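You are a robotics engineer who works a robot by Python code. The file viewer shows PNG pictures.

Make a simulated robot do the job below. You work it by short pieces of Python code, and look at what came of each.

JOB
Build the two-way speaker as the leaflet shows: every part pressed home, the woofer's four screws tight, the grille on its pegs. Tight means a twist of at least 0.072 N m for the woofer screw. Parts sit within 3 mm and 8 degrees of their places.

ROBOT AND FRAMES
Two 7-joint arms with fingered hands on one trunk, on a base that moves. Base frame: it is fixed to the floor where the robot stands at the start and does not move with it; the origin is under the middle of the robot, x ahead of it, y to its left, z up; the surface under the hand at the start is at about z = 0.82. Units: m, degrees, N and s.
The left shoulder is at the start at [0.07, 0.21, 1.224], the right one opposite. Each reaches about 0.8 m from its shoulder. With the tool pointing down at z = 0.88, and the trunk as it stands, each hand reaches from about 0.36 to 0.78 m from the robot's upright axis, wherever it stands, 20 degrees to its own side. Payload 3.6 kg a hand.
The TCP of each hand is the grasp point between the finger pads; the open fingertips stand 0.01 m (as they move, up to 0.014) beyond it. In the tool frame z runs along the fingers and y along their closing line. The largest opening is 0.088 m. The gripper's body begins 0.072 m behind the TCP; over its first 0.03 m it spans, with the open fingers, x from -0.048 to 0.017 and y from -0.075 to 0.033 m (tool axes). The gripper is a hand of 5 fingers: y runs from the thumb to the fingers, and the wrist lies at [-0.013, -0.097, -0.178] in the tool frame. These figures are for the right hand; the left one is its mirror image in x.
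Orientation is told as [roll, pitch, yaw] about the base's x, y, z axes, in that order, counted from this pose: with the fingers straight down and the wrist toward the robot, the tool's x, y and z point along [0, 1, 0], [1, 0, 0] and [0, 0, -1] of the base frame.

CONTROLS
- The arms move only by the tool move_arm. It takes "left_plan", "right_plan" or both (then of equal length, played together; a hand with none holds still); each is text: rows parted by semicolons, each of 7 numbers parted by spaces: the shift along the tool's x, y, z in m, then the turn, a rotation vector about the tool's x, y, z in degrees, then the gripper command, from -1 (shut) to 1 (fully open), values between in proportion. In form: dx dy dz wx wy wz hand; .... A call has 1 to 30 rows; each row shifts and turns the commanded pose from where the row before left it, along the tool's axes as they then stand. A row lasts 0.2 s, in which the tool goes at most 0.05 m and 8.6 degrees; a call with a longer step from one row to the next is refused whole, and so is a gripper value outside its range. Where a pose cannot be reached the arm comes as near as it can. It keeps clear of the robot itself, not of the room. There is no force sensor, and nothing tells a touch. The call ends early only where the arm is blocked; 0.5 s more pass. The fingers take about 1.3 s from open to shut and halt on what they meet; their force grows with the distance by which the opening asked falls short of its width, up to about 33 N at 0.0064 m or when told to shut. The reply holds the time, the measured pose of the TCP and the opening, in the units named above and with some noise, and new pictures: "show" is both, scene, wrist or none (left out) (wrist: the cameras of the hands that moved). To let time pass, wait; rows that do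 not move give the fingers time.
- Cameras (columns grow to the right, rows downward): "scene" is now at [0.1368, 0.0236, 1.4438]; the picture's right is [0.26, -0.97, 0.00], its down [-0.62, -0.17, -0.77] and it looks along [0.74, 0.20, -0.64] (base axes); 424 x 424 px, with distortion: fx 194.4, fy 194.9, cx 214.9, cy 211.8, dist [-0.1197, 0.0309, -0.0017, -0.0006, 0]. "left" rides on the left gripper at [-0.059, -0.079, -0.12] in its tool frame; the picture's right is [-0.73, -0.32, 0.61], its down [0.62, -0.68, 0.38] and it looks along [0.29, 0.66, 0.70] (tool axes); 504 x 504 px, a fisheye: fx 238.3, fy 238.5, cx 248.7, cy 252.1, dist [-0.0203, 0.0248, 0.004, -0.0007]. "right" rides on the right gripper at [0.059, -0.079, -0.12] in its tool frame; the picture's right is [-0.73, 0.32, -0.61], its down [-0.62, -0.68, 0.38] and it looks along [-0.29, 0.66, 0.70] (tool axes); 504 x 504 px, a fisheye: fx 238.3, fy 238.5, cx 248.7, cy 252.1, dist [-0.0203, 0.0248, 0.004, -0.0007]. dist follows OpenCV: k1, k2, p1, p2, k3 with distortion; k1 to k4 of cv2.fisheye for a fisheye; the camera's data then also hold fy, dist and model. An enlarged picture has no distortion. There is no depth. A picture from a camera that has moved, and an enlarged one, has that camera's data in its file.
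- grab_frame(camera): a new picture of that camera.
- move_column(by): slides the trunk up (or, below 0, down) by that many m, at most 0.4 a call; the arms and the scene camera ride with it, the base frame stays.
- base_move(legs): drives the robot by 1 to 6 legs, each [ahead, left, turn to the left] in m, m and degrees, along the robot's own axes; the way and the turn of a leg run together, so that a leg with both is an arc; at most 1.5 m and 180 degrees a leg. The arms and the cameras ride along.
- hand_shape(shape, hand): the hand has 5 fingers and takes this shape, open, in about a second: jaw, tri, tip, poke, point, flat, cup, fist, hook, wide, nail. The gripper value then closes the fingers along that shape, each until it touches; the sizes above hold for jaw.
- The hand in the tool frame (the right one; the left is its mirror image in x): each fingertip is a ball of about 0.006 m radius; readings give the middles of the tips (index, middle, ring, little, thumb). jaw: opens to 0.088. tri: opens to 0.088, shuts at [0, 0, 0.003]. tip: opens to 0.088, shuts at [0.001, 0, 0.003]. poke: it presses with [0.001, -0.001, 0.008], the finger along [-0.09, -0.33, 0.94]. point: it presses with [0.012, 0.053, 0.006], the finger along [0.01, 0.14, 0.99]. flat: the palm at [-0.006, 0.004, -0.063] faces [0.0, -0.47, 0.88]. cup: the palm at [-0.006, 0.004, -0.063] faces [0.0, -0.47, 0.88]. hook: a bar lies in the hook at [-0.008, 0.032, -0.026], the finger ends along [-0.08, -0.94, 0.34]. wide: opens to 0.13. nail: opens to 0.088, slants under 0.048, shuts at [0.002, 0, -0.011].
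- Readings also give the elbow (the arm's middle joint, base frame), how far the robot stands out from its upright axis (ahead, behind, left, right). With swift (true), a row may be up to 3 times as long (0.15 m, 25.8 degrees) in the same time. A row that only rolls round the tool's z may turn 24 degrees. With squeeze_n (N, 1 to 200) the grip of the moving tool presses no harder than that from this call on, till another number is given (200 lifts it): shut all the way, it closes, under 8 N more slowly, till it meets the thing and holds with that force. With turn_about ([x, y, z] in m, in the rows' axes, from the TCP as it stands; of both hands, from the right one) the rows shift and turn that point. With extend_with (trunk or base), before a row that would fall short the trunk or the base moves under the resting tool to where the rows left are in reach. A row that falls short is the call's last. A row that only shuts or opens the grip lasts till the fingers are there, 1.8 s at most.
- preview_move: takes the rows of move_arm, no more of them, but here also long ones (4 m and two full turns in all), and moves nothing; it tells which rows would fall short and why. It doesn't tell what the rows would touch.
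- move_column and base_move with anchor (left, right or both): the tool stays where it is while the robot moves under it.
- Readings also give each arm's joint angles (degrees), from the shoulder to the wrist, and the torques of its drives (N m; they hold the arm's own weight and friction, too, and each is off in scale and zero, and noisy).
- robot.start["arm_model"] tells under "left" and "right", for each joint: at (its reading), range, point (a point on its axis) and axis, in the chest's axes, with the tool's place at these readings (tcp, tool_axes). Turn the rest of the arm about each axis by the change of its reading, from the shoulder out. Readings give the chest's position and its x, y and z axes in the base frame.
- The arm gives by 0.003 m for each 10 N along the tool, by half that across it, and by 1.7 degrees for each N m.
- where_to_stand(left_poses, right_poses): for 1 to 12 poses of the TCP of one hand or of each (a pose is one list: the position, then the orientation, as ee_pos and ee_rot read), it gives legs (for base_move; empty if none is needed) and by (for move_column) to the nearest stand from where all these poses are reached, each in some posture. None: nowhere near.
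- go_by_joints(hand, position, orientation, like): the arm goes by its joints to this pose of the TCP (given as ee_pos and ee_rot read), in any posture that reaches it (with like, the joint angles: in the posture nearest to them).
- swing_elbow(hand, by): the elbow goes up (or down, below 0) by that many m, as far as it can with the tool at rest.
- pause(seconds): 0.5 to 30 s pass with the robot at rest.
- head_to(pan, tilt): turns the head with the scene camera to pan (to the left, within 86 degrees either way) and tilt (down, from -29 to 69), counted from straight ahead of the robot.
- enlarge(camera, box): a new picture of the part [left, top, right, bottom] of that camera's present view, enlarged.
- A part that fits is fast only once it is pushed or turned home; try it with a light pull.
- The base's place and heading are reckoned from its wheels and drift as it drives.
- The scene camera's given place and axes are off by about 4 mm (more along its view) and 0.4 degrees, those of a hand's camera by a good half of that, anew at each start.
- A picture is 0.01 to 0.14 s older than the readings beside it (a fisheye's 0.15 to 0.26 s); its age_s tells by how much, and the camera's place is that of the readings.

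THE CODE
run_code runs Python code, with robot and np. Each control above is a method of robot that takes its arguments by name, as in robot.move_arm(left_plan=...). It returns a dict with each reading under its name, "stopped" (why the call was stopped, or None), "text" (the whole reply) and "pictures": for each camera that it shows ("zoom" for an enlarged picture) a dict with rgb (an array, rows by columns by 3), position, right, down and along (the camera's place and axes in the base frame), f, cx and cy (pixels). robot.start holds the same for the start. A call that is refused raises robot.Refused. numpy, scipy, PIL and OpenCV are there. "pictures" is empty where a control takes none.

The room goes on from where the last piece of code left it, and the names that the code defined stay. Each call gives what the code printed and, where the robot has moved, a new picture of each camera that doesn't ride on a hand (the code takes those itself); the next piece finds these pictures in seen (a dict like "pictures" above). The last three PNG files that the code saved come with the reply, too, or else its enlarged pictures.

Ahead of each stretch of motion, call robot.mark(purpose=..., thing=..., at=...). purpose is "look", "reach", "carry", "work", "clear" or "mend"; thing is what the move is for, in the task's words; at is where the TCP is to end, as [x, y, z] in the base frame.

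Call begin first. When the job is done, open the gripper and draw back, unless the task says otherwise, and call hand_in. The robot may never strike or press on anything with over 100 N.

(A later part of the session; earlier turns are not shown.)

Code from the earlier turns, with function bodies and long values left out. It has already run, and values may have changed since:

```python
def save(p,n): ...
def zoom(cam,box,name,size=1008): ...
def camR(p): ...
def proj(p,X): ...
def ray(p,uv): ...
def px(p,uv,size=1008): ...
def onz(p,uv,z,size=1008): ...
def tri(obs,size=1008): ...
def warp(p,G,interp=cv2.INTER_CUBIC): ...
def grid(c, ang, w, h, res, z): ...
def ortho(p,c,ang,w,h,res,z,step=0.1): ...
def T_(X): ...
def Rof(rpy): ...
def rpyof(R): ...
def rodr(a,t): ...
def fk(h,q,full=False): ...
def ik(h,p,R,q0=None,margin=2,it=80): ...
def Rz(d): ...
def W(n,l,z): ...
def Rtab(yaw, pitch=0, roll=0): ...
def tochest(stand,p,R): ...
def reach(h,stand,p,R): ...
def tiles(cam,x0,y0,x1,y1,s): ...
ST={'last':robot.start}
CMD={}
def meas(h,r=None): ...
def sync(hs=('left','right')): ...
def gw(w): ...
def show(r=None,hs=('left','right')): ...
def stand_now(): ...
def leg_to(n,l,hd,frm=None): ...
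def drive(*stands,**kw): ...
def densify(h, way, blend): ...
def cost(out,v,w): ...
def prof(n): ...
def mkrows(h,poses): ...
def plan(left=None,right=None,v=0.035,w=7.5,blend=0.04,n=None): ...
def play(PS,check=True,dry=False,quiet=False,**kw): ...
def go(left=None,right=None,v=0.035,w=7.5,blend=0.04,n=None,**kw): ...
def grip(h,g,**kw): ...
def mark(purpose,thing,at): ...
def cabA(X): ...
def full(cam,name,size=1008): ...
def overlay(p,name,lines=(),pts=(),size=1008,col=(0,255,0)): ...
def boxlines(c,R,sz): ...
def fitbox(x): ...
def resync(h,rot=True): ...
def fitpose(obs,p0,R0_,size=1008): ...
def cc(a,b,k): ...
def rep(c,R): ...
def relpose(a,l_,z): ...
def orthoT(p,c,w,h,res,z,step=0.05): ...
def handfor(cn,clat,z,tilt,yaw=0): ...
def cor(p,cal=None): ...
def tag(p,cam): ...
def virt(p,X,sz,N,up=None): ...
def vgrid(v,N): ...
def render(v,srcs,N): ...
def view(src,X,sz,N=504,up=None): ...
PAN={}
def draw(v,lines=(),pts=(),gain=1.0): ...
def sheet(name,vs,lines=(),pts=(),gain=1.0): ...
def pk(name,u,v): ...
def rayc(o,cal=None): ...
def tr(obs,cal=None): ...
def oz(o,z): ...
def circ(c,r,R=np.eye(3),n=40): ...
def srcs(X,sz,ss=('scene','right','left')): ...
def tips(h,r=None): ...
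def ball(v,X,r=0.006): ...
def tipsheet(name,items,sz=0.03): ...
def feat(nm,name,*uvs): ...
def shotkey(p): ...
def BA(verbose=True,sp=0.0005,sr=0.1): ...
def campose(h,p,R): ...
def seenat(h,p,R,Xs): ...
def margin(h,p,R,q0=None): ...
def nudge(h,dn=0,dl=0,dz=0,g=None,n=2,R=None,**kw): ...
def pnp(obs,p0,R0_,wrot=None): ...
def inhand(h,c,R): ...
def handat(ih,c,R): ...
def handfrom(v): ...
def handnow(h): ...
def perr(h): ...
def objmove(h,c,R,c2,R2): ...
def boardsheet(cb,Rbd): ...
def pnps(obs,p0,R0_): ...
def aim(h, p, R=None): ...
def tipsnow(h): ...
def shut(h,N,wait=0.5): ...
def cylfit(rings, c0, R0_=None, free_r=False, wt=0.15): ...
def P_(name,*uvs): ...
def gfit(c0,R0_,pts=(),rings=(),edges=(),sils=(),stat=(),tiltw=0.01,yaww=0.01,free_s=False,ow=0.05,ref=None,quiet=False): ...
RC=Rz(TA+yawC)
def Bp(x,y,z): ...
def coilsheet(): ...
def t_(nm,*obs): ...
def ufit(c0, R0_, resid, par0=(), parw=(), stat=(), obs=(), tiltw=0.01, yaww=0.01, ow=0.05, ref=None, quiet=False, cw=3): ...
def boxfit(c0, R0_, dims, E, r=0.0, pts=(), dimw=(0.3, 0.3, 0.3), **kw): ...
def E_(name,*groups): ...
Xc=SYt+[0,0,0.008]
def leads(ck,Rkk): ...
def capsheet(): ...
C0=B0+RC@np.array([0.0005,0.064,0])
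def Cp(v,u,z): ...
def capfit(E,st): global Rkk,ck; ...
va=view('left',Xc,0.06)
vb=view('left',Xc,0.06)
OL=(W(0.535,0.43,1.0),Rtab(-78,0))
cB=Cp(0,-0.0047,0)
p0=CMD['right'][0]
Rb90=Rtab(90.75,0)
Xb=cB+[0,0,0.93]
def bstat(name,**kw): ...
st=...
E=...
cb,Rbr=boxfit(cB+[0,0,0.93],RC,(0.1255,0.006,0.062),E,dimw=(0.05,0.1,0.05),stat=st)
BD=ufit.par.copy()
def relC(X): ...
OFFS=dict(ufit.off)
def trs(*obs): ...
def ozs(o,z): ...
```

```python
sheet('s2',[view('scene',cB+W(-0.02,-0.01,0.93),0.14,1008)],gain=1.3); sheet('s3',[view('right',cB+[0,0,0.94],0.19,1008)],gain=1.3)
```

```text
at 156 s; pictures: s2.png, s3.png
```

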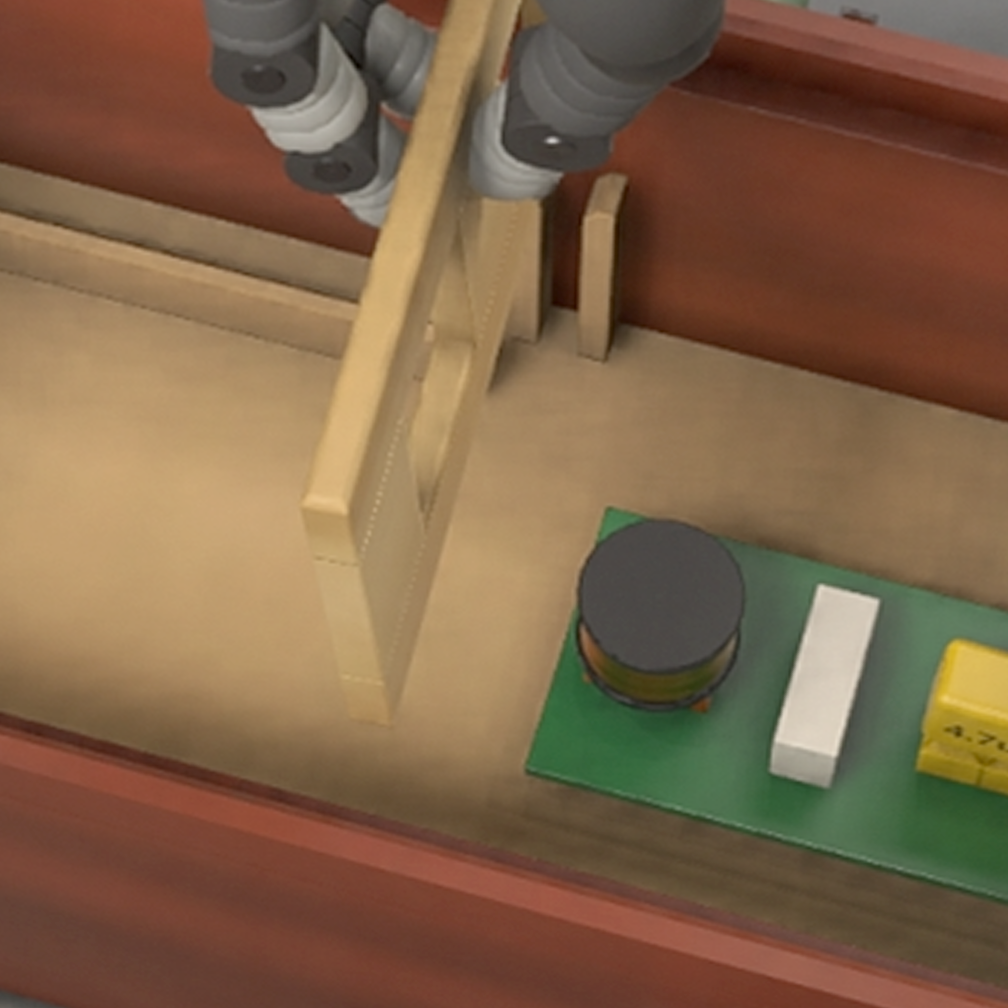

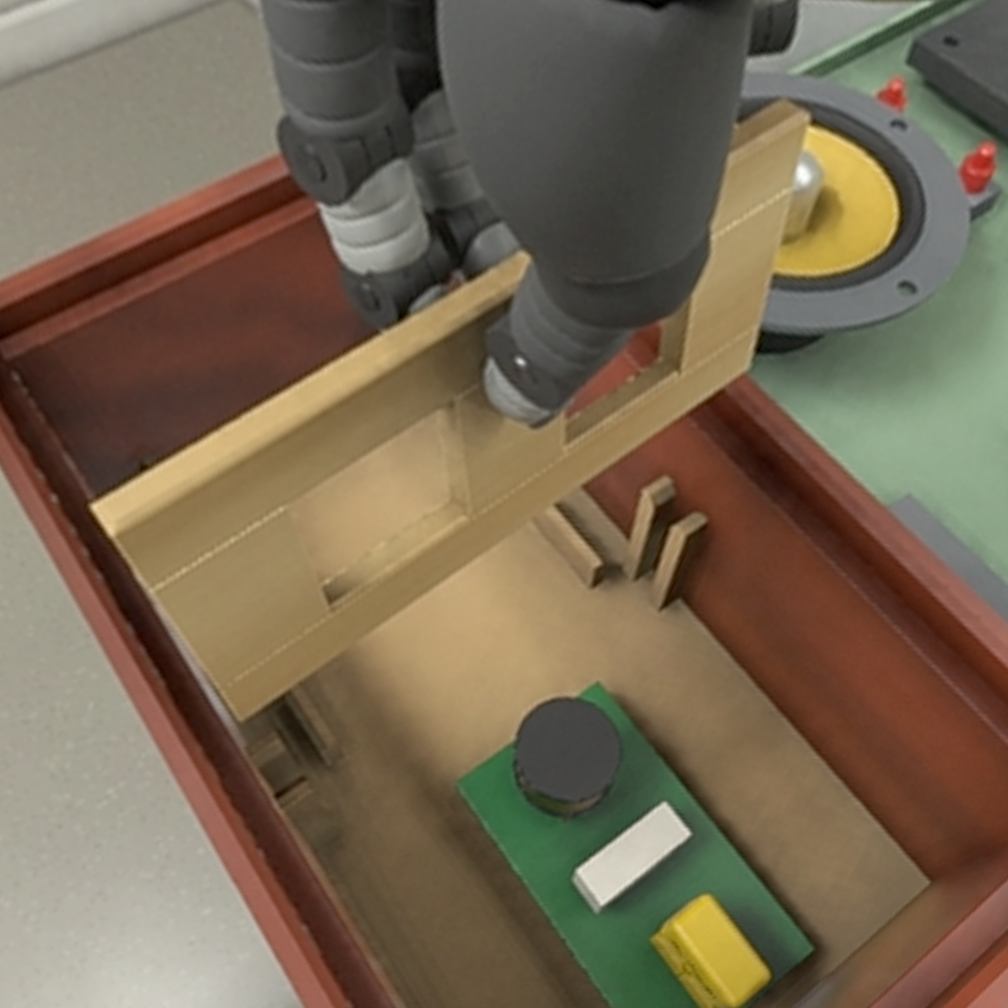

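```python
st=bstat('s1',fl=(390,819),nl=(629,825),fr=(419,575),nr=(623,579))+bstat('s2',fl=(607,507),nl=(527,768))+bstat('s3',fl=(598,682),nl=(458,783),fr=(815,948))
E=E_('s1',((1,1,1),[(80,157)]),((1,1,0),[(126,492)]),((-1,1,0),[(868,490)]),((-1,1,1),[(910,158)]))+E_('s3',((-1,-1,1),[(110,536)]),((-1,-1,0),[(240,722)]),((1,-1,0),[(750,369)]),((1,-1,1),[(810,122)]))+E_('s2',((-1,-1,1),[(348,515)]),((-1,-1,0),[(391,725)]),((-1,1,1),[(302,506)]),((-1,1,0),[(351,717)]))
cb,Rbr=boxfit(cB+[0,0,0.93],RC,(0.1255,0.006,0.062),E,dimw=(0.05,0.1,0.05),stat=st,ow=0.1); BD=ufit.par.copy(); OFFS=dict(ufit.off)
print([relC(cb+Rbr@[s*BD[0]/2,0,0]) for s in (1,-1)])
print('walls at floor',[relC(ozs(pk('s1',*uv),0.8305)) for uv in [(260,590),(784,600),(177,947),(832,963)]])
print('rib tops',[relC(ozs(pk('s1',*uv),0.880)) for uv in [(160,752),(171,701),(855,768),(849,717)]])
print('rib feet',[relC(ozs(pk('s2',*uv),0.8305)) for uv in [(536,342),(579,356),(605,362)]],[relC(ozs(pk('s3',*uv),0.8305)) for uv in [(633,580),(659,610)]])
```

```text
centre [0.4726 0.2087 0.9342] rpy [-3.69 -0.2   2.69] par [125.54   5.64  62.74] rms 0.25 max 0.86 {'left': [0.8, 2.4, 3.2], 'right': [0.7, -2.6, 3.5], 'scene': [0.1, -0.1, 1.9]}
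[array([ 64.9,  -5.3, 934.4]), array([-60.6,  -9.5, 934. ])]
walls at floor [array([  63. , -114.6,  830.5]), array([ -64.1, -114.2,  830.5]), array([ 64.2,   2.9, 830.5]), array([-63.3,   3.4, 830.5])]
rib tops [array([ 63. ,   2.2, 880. ]), array([ 63.4, -12.3, 880. ]), array([-63. ,   2.9, 880. ]), array([-63.6, -11.3, 880. ])]
rib feet [array([ 56.3,  -1. , 830.5]), array([ 55.7,  -8.7, 830.5]), array([ 55.8, -13.2, 830.5])] [array([ 54.7,  -0.2, 830.5]), array([ 54.7, -12.4, 830.5])]
at 156 s; pictures: none, as the robot has not moved
```

```python
t=objmove('right',cb,Rbr,Cp(0,-0.0047,0.910),RC)
go(right=[(t[0]+[0,0,0.012],t[1]),t],v=0.008,w=3,blend=0.004)
perr('right'); print([ST['last']['right_fingertips'][i] for i in (0,1,4)])
def brsheet(z):
    ln=boxlines(Cp(0,-0.0047,z),RC,BD)
    sheet('s1',[view('left',Cp(0,0,z+0.01),0.17,1008)],gain=1.3); sheet('s2',[view('scene',Cp(-0.0,-0.01,z+0.01),0.15,1008)],gain=1.3); sheet('s3',[view('right',Cp(0,0,z+0.005),0.19,1008)],gain=1.3)
brsheet(0.91)
```

```text
right T [0.4689 0.2102 0.959 ] err mm [ 0.3 -0.7 -1. ] deg [-0.2 -0.  -0. ] w 0.0019 q [  93   18 -110  106   89  -30   -1] elb [ 0.44 -0.17  1.23]
right now [0.4686 0.2125 0.9581] err [ 0.   1.5 -1.9] [-0.44 -0.24  0.01]
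[[0.0083, 0.0068, 0.0035], [-0.0083, 0.0082, 0.003], [-0.0005, -0.0059, 0.0015]]
at 157 s; pictures: scene, s1.png, s2.png, s3.png
```

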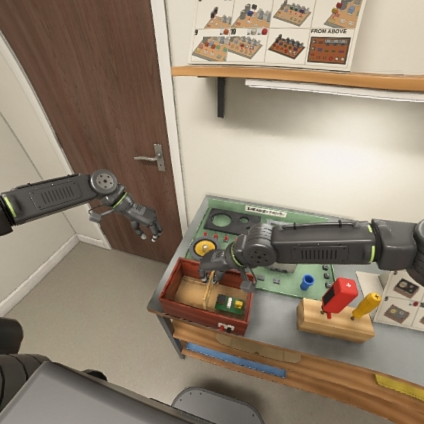

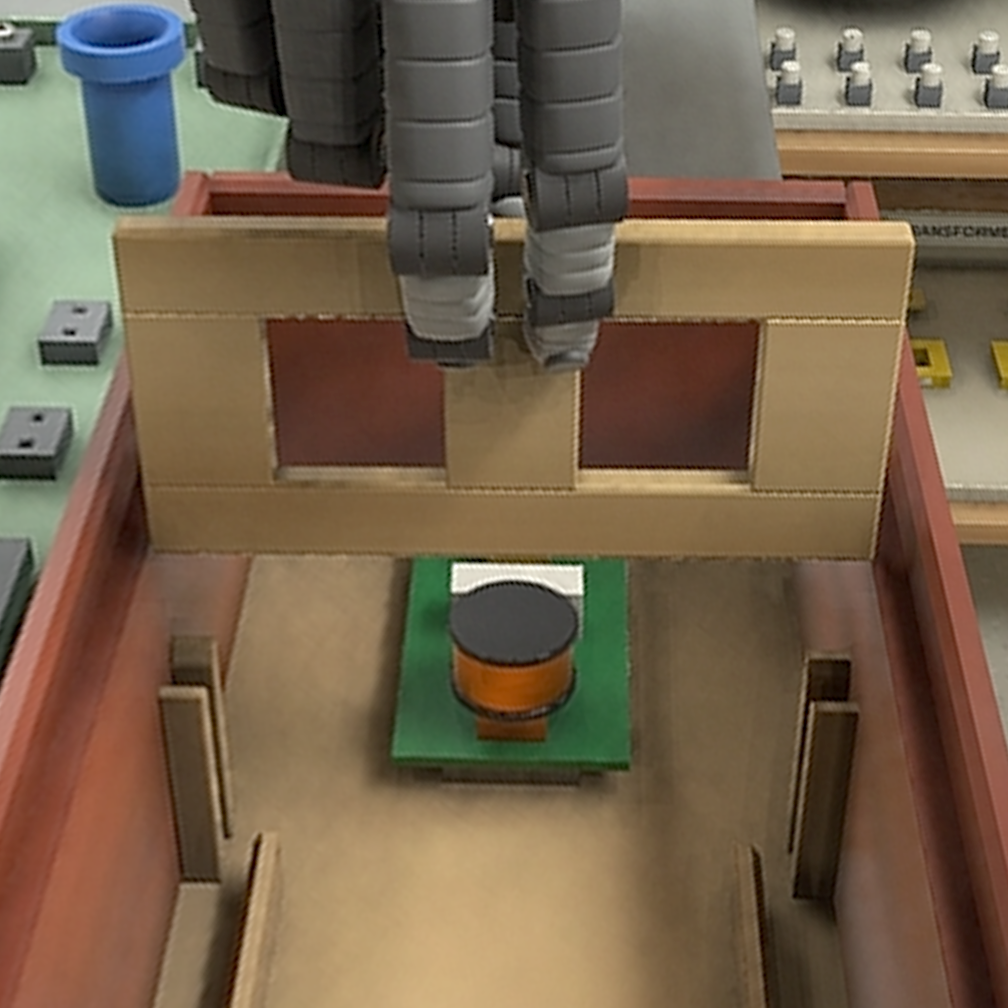

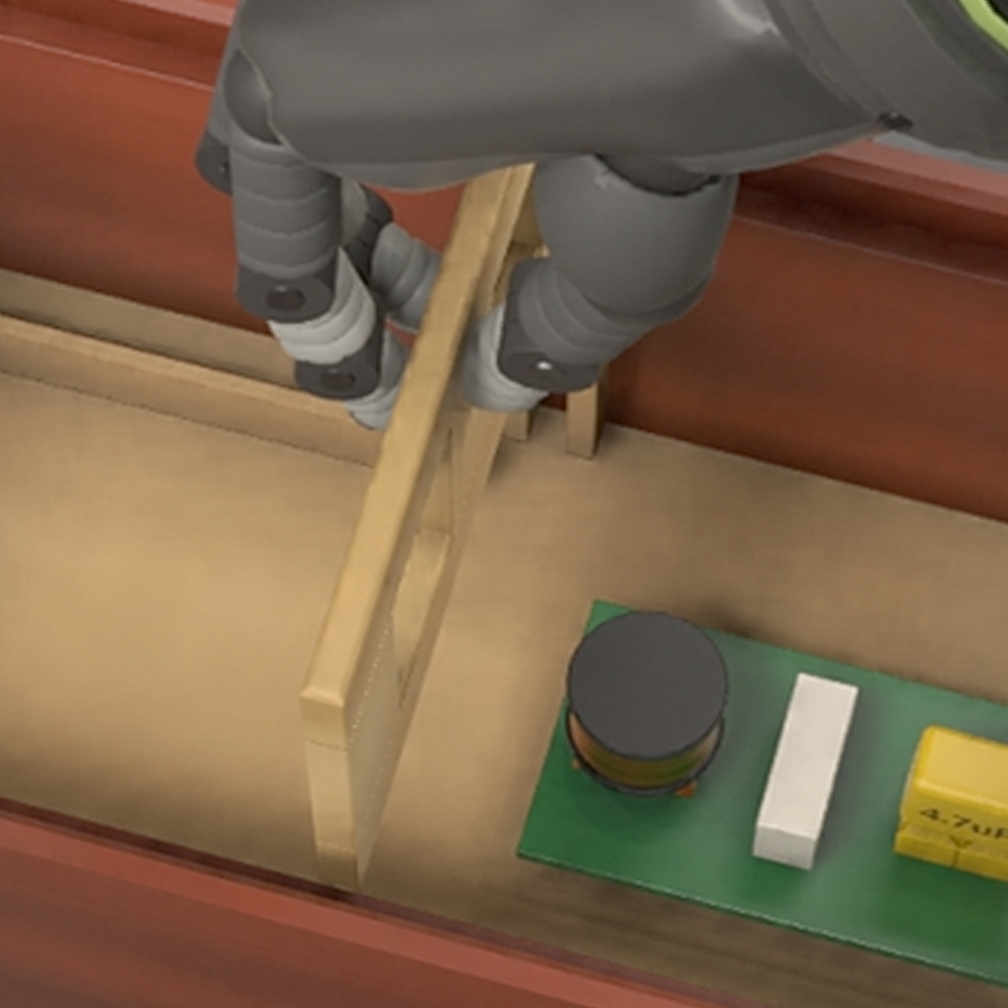

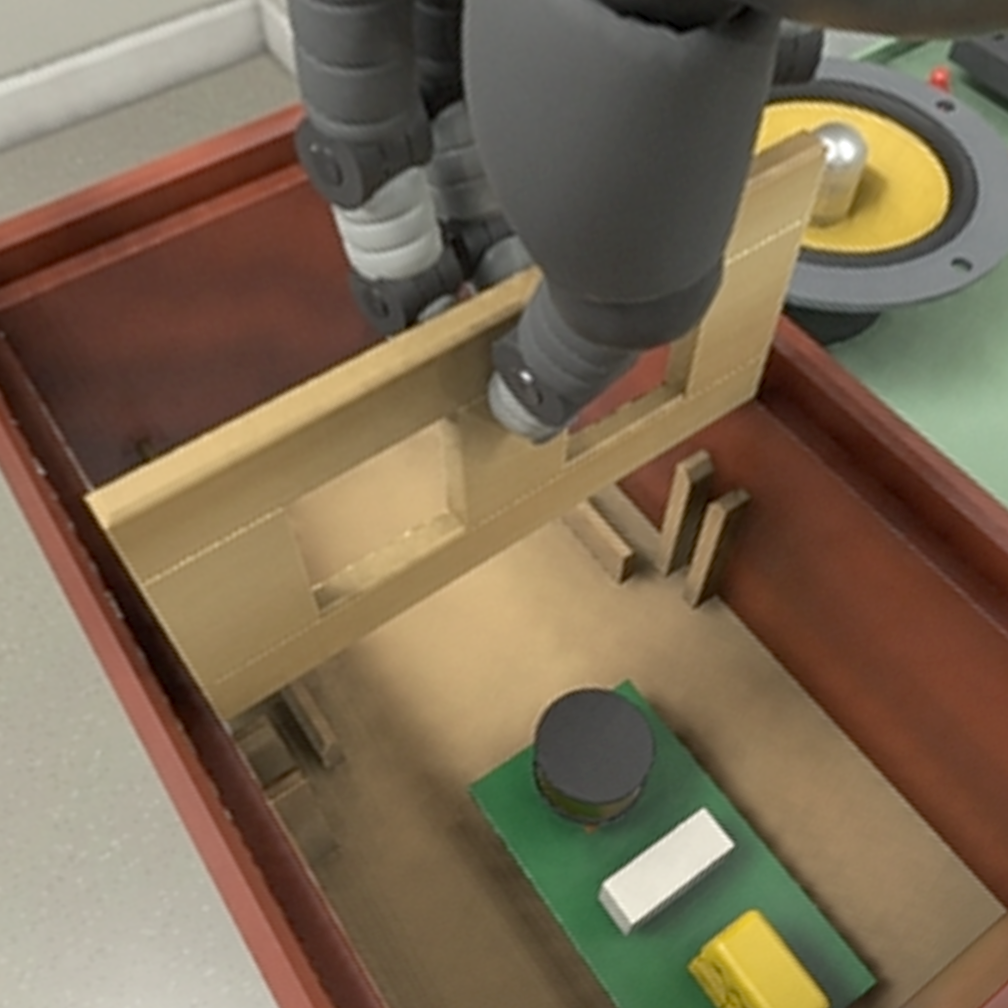

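```python
st=bstat('s1',fl=(391,757),nl=(629,763))+[(pk('s1',179,881),Cp(0.0637,0.003,0.8305)),(pk('s1',833,899),Cp(-0.0635,0.003,0.8305))]+bstat('s2',fl=(595,600),nl=(518,854))+bstat('s3',fl=(628,680),nl=(470,786),fr=(877,983))
E=E_('s1',((1,1,1),[(114,232)]),((1,1,0),[(153,552)]),((-1,1,0),[(874,559)]),((-1,1,1),[(915,239)]))+E_('s3',((-1,-1,1),[(104,528)]),((-1,-1,0),[(224,724)]),((1,-1,0),[(757,396)]),((1,-1,1),[(827,152)]))+E_('s2',((-1,-1,1),[(342,707)]),((-1,-1,0),[(360,890)]),((-1,1,1),[(300,698)]),((-1,1,0),[(322,881)]))
cb,Rbr=boxfit(Cp(0,-0.0047,0.91),RC,BD,E,dimw=(1,1,1),stat=st,ow=0.1); OFFS=dict(ufit.off)
print([relC(cb+Rbr@[s*BD[0]/2,0,0]) for s in (1,-1)])
sheet('s4',[view('left',Cp(0.063,-0.002,0.908),0.025),view('left',Cp(-0.063,-0.002,0.908),0.025)],gain=1.8)
```

```text
centre [0.4694 0.2116 0.9092] rpy [-0.49 -0.03  1.43] par [125.36   5.57  62.6 ] rms 0.23 max 0.62 {'left': [0.5, 1.9, 3.0], 'right': [-0.6, -2.0, 2.8], 'scene': [-0.2, -0.1, 2.3]}
[array([ 61.7,  -3.8, 909.2]), array([-63.8,  -5.3, 909.2])]
at 157 s; pictures: s4.png
```

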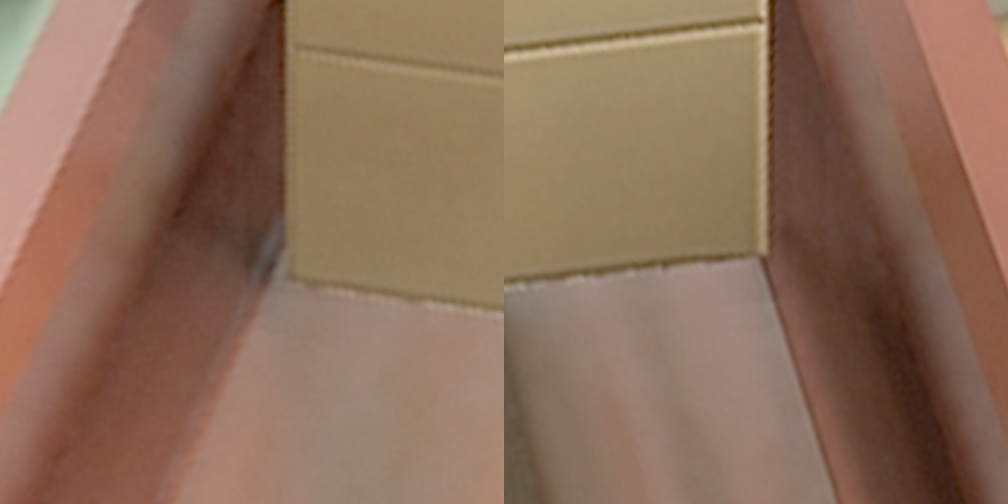

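```python
mark('work','brace',W(0.4712,0.2114,0.88))
t=objmove('right',cb,Rbr,Cp(-0.0001,-0.0047,0.909),RC)
go(right=[t,(t[0]+[0,0,-0.006],t[1]),(t[0]+[0,0,-0.036],t[1])],v=0.006,blend=0.0005)
perr('right'); print([ST['last']['right_fingertips'][i] for i in (0,1,4)],ST['last']['right_joint torques'])
sheet('s1',[view('left',Cp(0,0,0.89),0.17,1008)],gain=1.3); sheet('s3',[view('right',Cp(0.06,-0.005,0.875),0.05),view('right',Cp(-0.06,-0.005,0.875),0.05)],gain=1.5)
```

```text
right T [0.4691 0.2123 0.9311] err mm [-0.6  2.   7.3] deg [ 0.  -0.1  0.3] w 0.0017 q [  90   17 -113  103   86  -27   -1] elb [ 0.44 -0.17  1.21]
right now [0.4681 0.2132 0.93  ] err [-1.6  2.8  6.2] [-0.16 -0.31  0.22]
[[0.0071, 0.0085, 0.0046], [-0.0077, 0.0069, 0.0018], [0.0024, -0.0059, 0.0023]] [8.58, 1.12, -0.82, -2.25, -0.46, -1.22, -0.05]
at 159 s; pictures: scene, s1.png, s3.png
```

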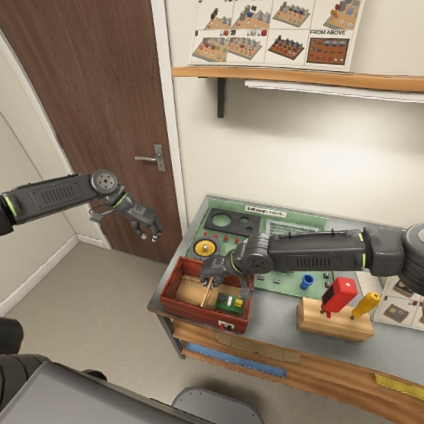

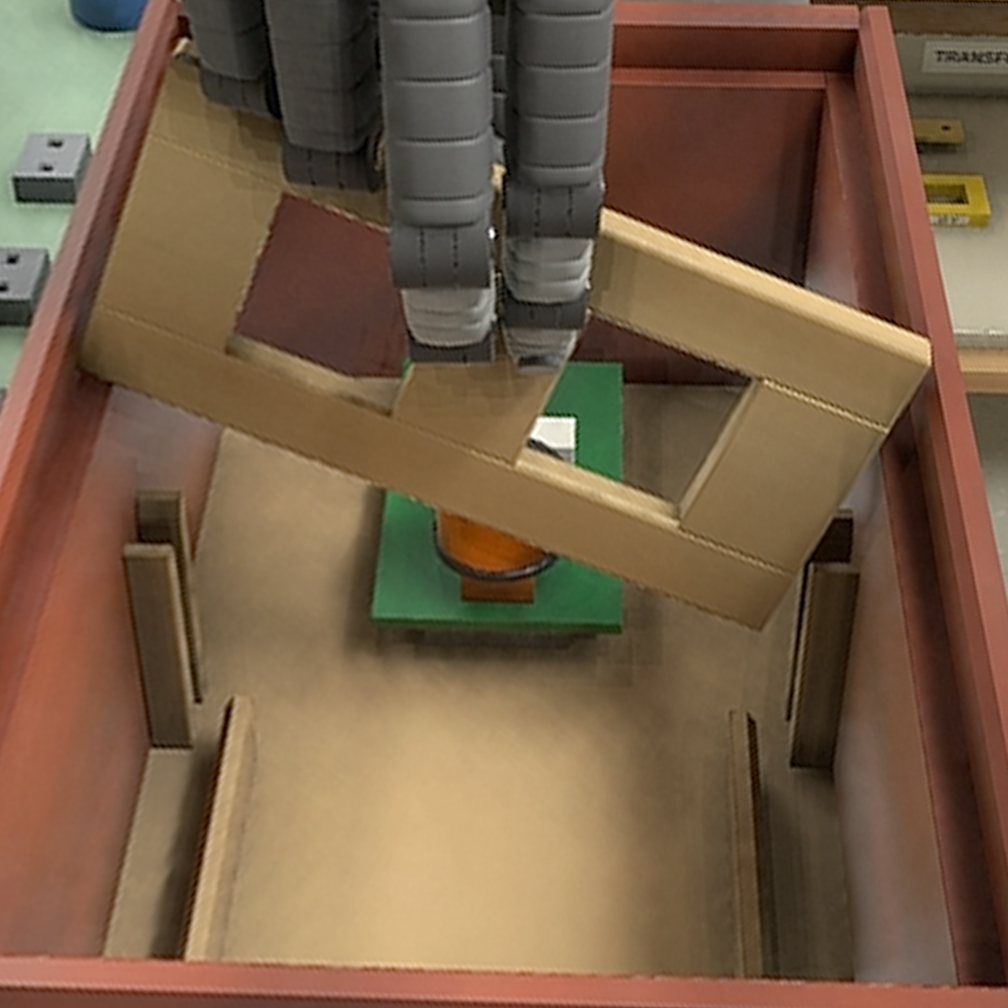

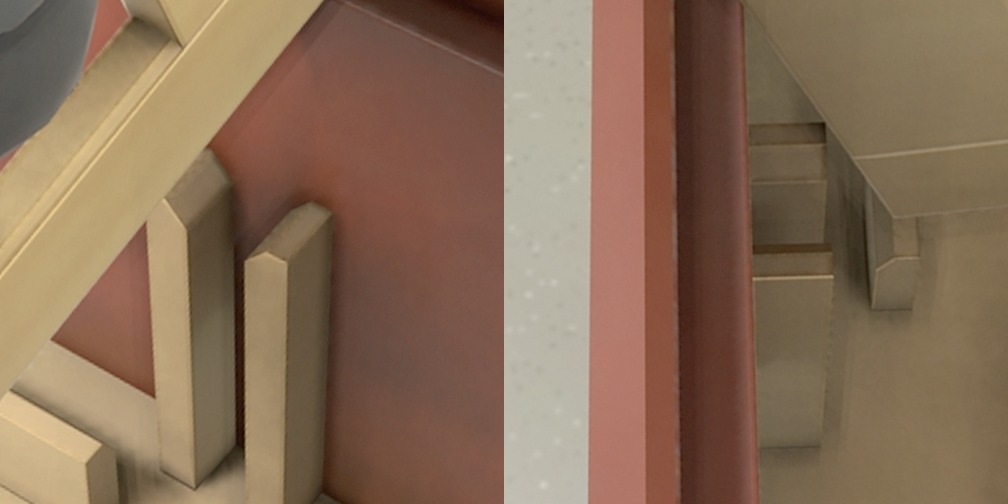

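```python
mark('mend','brace',W(0.47,0.2114,0.985))
nudge('right',0,0,0.066,n=7)
perr('right'); print([ST['last']['right_fingertips'][i] for i in (0,1,4)],ST['last']['right_width'])
brsheet(0.92)
```

```text
right T [0.4697 0.2105 0.9892] err mm [ 0.1  0.1 -0.6] deg [-0.3  0.   0.2] w 0.0012 q [  96   19 -108  107   92  -32   -1] elb [ 0.44 -0.18  1.25]
right now [0.4691 0.2127 0.9881] err [-0.5  2.3 -1.7] [-0.43 -0.04  0.16]
[[0.0084, 0.0082, 0.0042], [-0.0087, 0.006, 0.0027], [0.0024, -0.0059, 0.0023]] 0.0012
at 161 s; pictures: scene, s1.png, s2.png, s3.png
```

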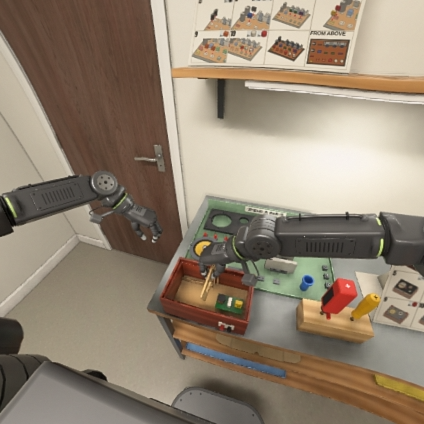

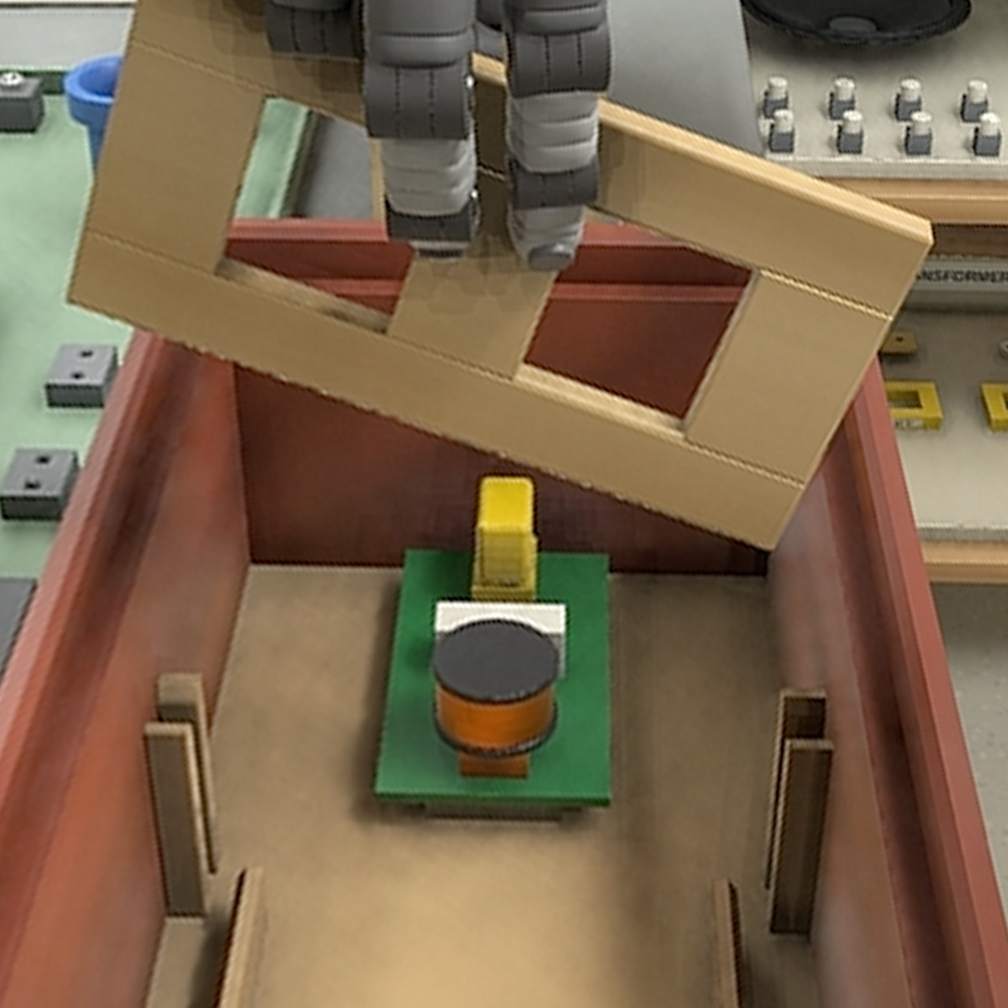

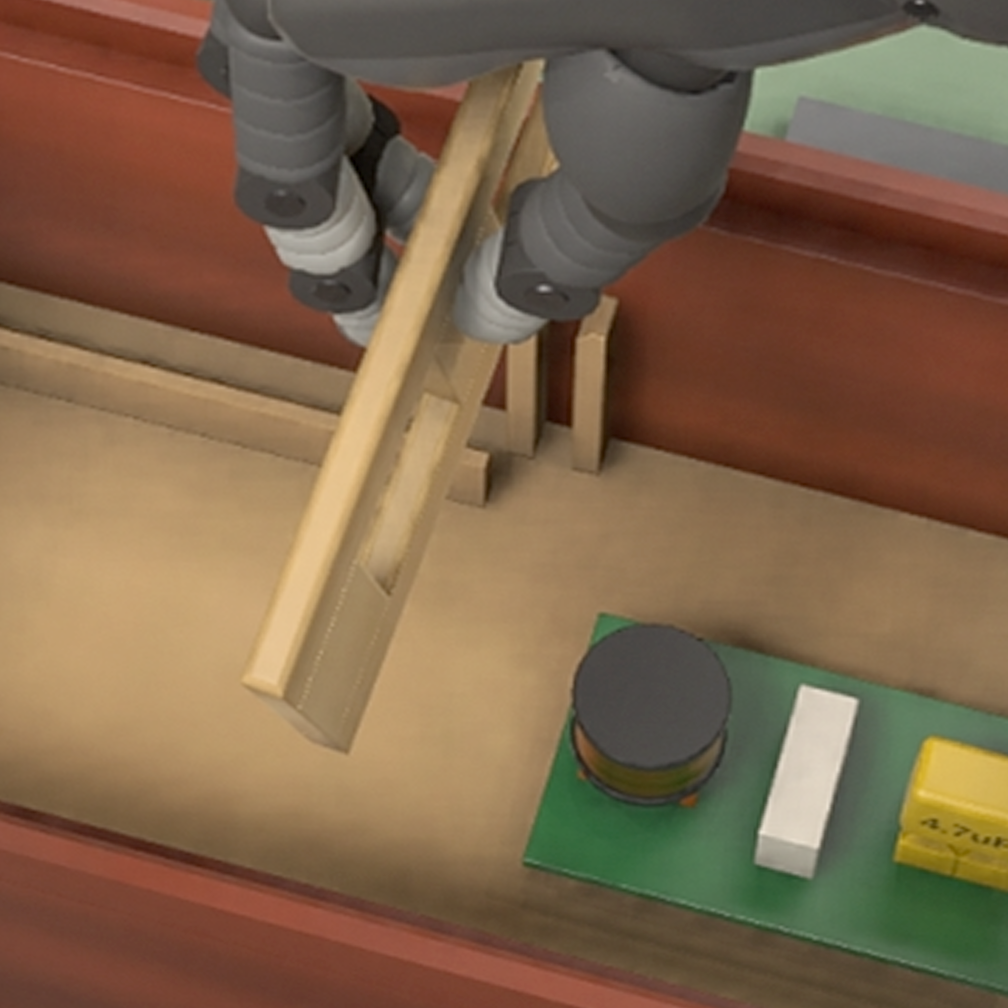

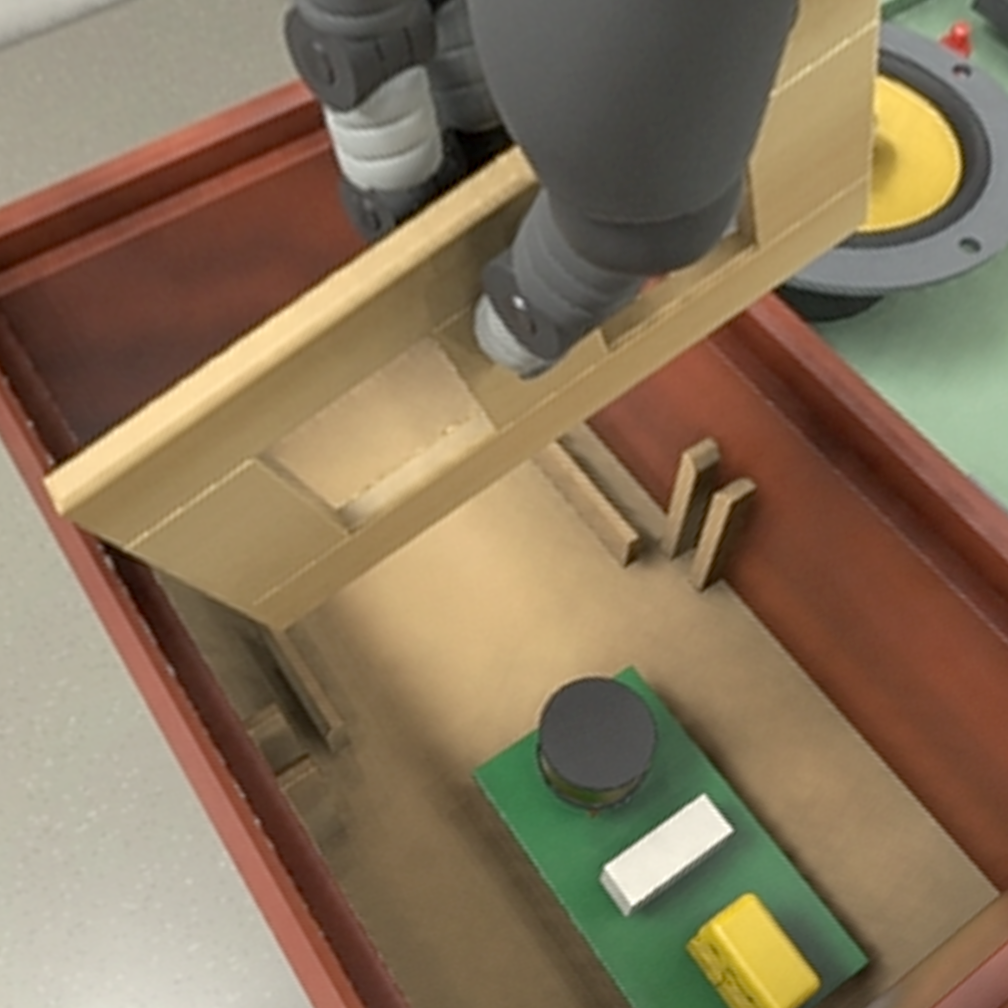

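```python
import inspect
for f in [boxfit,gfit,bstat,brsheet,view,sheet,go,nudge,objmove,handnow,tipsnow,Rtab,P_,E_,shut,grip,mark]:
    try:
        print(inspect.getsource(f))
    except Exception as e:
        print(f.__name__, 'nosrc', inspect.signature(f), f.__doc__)
print(PAN.keys())
```

```text
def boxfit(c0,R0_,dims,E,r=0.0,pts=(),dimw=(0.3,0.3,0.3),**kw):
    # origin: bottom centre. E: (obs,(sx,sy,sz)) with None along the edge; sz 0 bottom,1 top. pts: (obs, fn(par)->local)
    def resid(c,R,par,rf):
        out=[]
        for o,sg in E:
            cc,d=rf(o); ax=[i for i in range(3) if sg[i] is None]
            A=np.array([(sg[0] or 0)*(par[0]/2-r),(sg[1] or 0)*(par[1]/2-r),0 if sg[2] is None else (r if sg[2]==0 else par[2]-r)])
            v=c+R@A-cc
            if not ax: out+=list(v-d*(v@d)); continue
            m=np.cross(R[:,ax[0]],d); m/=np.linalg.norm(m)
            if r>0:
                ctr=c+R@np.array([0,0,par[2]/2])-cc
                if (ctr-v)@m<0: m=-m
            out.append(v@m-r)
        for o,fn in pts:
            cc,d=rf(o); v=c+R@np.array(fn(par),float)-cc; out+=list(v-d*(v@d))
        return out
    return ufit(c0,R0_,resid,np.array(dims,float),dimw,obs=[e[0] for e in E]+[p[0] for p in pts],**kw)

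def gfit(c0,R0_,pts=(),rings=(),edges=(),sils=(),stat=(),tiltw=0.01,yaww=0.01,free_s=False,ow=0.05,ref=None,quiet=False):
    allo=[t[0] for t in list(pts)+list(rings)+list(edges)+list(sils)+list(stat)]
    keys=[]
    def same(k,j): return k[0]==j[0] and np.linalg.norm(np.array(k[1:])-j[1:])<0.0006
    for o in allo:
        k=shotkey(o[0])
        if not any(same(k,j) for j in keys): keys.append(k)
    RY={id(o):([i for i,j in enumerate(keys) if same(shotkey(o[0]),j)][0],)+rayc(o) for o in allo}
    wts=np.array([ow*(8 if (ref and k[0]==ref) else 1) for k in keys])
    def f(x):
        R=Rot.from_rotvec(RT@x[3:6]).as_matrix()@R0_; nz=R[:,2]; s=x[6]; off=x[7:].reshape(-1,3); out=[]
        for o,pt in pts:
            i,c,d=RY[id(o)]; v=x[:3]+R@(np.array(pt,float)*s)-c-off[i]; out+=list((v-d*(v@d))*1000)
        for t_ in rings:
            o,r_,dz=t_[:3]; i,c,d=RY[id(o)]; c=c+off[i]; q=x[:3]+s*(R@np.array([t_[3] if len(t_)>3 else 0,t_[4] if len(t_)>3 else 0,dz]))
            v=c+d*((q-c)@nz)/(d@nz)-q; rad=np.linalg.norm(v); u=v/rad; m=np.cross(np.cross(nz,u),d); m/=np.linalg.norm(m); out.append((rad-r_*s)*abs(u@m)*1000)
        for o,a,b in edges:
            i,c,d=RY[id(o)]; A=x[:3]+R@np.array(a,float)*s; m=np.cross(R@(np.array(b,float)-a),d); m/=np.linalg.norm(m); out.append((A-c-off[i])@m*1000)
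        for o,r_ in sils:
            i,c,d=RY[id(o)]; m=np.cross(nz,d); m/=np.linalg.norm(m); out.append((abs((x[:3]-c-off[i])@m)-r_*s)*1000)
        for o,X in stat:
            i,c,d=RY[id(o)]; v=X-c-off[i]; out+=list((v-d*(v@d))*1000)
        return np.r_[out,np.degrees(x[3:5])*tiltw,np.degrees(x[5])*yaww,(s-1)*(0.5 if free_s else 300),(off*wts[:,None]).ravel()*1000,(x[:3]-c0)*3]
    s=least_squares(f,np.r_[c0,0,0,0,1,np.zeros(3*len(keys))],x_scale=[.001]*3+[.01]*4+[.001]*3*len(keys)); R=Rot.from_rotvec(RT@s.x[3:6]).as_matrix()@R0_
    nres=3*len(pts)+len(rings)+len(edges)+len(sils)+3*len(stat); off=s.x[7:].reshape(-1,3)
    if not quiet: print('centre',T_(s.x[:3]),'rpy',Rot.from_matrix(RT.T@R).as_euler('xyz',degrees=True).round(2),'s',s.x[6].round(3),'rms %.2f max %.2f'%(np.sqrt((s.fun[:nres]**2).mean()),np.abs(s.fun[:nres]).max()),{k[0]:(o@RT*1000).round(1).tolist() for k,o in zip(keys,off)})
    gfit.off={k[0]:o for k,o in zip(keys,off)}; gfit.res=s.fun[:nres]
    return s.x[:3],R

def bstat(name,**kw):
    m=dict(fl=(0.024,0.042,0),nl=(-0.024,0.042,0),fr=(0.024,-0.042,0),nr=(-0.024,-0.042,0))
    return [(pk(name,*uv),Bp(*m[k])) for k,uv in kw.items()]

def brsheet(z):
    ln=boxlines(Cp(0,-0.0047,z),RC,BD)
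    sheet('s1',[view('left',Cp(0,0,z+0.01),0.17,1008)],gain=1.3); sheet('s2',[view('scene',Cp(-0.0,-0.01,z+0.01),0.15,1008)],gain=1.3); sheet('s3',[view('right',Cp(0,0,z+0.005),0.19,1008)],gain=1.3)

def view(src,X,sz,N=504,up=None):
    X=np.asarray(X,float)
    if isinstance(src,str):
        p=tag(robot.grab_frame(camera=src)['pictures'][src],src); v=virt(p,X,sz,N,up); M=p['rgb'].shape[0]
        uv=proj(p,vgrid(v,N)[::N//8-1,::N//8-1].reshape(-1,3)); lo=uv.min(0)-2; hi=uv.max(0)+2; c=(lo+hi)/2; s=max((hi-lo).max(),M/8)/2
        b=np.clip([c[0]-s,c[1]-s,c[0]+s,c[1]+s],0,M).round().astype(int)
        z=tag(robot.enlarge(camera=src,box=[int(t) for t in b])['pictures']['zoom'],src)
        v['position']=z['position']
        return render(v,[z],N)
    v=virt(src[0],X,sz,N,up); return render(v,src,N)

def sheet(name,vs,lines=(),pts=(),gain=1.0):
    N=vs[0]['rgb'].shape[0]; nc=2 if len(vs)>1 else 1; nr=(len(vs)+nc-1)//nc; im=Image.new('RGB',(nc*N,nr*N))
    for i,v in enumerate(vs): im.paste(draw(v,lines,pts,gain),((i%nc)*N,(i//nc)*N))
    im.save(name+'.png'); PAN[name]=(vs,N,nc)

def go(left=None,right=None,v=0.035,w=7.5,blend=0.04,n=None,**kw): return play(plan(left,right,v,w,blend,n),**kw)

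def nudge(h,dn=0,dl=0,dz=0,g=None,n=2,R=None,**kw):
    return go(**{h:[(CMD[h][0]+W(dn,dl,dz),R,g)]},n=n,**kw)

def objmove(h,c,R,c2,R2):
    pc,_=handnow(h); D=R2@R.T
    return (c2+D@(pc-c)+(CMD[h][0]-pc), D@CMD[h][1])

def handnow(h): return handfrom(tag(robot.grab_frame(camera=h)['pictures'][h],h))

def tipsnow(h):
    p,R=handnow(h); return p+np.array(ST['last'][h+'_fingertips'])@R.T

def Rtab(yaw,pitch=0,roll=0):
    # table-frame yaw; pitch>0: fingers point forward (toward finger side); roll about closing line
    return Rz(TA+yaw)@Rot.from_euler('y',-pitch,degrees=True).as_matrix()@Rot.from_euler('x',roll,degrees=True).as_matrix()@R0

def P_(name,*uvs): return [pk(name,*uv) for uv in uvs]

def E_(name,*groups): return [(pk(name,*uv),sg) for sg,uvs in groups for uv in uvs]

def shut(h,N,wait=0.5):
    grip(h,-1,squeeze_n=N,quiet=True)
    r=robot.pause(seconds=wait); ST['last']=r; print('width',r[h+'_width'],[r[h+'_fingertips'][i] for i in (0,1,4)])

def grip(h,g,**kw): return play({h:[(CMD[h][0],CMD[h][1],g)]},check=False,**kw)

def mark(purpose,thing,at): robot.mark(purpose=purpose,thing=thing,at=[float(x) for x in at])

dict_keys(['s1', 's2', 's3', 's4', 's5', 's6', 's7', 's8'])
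at 161 s; pictures: none, as the robot has not moved
```

```python
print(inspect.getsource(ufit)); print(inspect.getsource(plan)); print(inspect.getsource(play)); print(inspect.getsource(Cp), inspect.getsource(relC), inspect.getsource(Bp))
print(BD)
def cor(sx,sy,sz): return (sx,sy,sz)
E=E_('s1',((1,1,0),[(68,301)]),((-1,1,0),[(769,551)]),((-1,1,1),[(932,243)]))+E_('s2',((-1,1,1),[(243,683)]),((-1,-1,1),[(283,696)]),((-1,-1,0),[(347,754)]))+E_('s3',((-1,-1,1),[(62,514)]),((-1,-1,0),[(283,631)]),((1,-1,0),[(867,224)]))
st=bstat('s1',fl=(375,793),nl=(610,799),fr=(406,550),nr=(609,554))+bstat('s2',fl=(601,613),nl=(524,860))+bstat('s3',fl=(632,666),nl=(472,772),fr=(868,964))
cb,Rb=boxfit(Cp(0,0,0.94),RC,BD,E,stat=st)
print(relC(cb)); print(ufit.res.round(1))
```

```text
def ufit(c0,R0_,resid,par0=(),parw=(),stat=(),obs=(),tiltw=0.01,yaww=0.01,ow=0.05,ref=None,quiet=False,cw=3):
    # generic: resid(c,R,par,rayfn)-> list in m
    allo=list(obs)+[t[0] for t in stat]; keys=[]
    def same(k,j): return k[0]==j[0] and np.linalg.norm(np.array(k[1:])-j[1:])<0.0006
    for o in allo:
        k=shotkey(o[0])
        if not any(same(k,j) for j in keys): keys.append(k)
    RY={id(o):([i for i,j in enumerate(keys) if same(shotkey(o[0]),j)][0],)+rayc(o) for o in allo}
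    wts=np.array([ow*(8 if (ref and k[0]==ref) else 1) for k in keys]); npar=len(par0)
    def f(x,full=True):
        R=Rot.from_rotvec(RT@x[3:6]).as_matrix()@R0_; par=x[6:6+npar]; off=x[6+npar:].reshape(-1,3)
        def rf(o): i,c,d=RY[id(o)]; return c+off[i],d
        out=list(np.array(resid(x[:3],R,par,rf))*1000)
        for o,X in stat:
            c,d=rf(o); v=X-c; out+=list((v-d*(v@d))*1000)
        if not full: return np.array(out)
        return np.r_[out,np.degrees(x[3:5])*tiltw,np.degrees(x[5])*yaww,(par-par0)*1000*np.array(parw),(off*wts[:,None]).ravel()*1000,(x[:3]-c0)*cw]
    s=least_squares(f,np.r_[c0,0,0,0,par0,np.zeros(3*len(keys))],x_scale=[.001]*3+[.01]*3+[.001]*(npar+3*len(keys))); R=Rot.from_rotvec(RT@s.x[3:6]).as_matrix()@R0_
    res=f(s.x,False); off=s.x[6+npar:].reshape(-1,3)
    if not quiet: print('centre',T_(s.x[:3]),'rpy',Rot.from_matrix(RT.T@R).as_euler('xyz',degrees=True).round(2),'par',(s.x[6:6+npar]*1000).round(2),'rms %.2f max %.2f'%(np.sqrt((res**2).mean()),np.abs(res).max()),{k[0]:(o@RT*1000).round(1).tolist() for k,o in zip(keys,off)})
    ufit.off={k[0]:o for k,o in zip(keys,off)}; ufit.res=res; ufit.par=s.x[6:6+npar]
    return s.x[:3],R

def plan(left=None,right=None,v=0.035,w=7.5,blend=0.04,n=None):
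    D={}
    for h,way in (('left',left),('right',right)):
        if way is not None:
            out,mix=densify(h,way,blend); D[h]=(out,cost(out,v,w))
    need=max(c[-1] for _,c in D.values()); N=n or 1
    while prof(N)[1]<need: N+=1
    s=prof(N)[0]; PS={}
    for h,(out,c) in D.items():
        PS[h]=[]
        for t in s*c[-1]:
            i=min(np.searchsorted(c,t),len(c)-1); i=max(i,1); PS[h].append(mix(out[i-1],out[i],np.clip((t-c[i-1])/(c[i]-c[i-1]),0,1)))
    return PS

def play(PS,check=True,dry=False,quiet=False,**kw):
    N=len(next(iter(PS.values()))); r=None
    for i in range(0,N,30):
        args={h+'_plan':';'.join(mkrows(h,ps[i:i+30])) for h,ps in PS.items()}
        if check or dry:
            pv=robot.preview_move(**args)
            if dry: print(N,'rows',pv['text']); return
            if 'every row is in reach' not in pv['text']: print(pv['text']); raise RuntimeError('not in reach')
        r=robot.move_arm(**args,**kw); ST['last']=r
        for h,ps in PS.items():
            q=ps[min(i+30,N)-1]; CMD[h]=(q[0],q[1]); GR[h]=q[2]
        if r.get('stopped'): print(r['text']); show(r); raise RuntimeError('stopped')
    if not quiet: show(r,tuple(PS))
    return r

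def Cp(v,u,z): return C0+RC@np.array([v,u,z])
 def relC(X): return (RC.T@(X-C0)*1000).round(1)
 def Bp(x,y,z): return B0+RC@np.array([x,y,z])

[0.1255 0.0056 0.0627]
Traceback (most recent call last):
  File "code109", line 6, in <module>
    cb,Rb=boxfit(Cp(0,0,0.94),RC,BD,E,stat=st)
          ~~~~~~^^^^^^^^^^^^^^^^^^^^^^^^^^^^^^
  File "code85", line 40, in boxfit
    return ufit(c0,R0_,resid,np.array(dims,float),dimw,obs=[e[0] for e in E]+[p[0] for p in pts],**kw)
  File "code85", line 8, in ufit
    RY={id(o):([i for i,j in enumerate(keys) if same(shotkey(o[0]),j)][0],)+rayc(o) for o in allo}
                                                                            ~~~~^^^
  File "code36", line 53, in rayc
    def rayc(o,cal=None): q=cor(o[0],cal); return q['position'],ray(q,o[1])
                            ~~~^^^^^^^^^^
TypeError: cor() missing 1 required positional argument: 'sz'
at 161 s; pictures: none, as the robot has not moved
```

View /tmp/s1.png

```text
The path /tmp/s1.png does not exist. Please provide a valid path.
```

```python
import linecache,os
exec(''.join(linecache.cache['code36'][2][1:7]))
cb,Rb=boxfit(Cp(0,0,0.94),RC,BD,E,stat=st)
print(relC(cb)); print(ufit.res.round(1))
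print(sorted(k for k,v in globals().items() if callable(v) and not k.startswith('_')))
print(robot.grab_frame(camera='right')['text'][:1500])
```

```text
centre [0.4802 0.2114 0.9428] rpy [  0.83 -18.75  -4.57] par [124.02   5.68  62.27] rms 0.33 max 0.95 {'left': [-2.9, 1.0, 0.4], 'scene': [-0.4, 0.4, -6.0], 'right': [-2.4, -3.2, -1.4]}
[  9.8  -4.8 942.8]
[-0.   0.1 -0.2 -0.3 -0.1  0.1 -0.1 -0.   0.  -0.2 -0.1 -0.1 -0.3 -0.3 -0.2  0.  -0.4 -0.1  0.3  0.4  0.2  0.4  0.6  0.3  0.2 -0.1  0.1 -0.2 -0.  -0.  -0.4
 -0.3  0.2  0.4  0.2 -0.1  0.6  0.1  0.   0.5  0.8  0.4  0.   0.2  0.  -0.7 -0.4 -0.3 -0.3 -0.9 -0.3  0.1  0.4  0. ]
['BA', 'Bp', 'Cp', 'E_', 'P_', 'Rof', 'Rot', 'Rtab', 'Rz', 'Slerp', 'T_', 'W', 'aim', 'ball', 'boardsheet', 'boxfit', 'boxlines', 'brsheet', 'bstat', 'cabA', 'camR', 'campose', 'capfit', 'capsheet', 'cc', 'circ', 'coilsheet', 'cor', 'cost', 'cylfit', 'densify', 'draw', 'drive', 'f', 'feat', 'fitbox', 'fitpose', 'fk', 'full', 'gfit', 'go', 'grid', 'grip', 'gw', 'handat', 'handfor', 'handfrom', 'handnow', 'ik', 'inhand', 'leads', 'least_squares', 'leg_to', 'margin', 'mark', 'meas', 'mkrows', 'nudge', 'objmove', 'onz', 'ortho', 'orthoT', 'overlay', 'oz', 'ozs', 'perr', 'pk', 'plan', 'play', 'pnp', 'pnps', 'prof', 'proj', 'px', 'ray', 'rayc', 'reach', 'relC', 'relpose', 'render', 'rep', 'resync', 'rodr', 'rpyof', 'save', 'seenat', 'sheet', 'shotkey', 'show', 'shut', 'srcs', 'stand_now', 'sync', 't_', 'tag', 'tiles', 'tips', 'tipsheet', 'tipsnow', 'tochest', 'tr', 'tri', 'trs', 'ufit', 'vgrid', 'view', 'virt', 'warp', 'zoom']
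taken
at 161 s; pictures: none, as the robot has not moved
```

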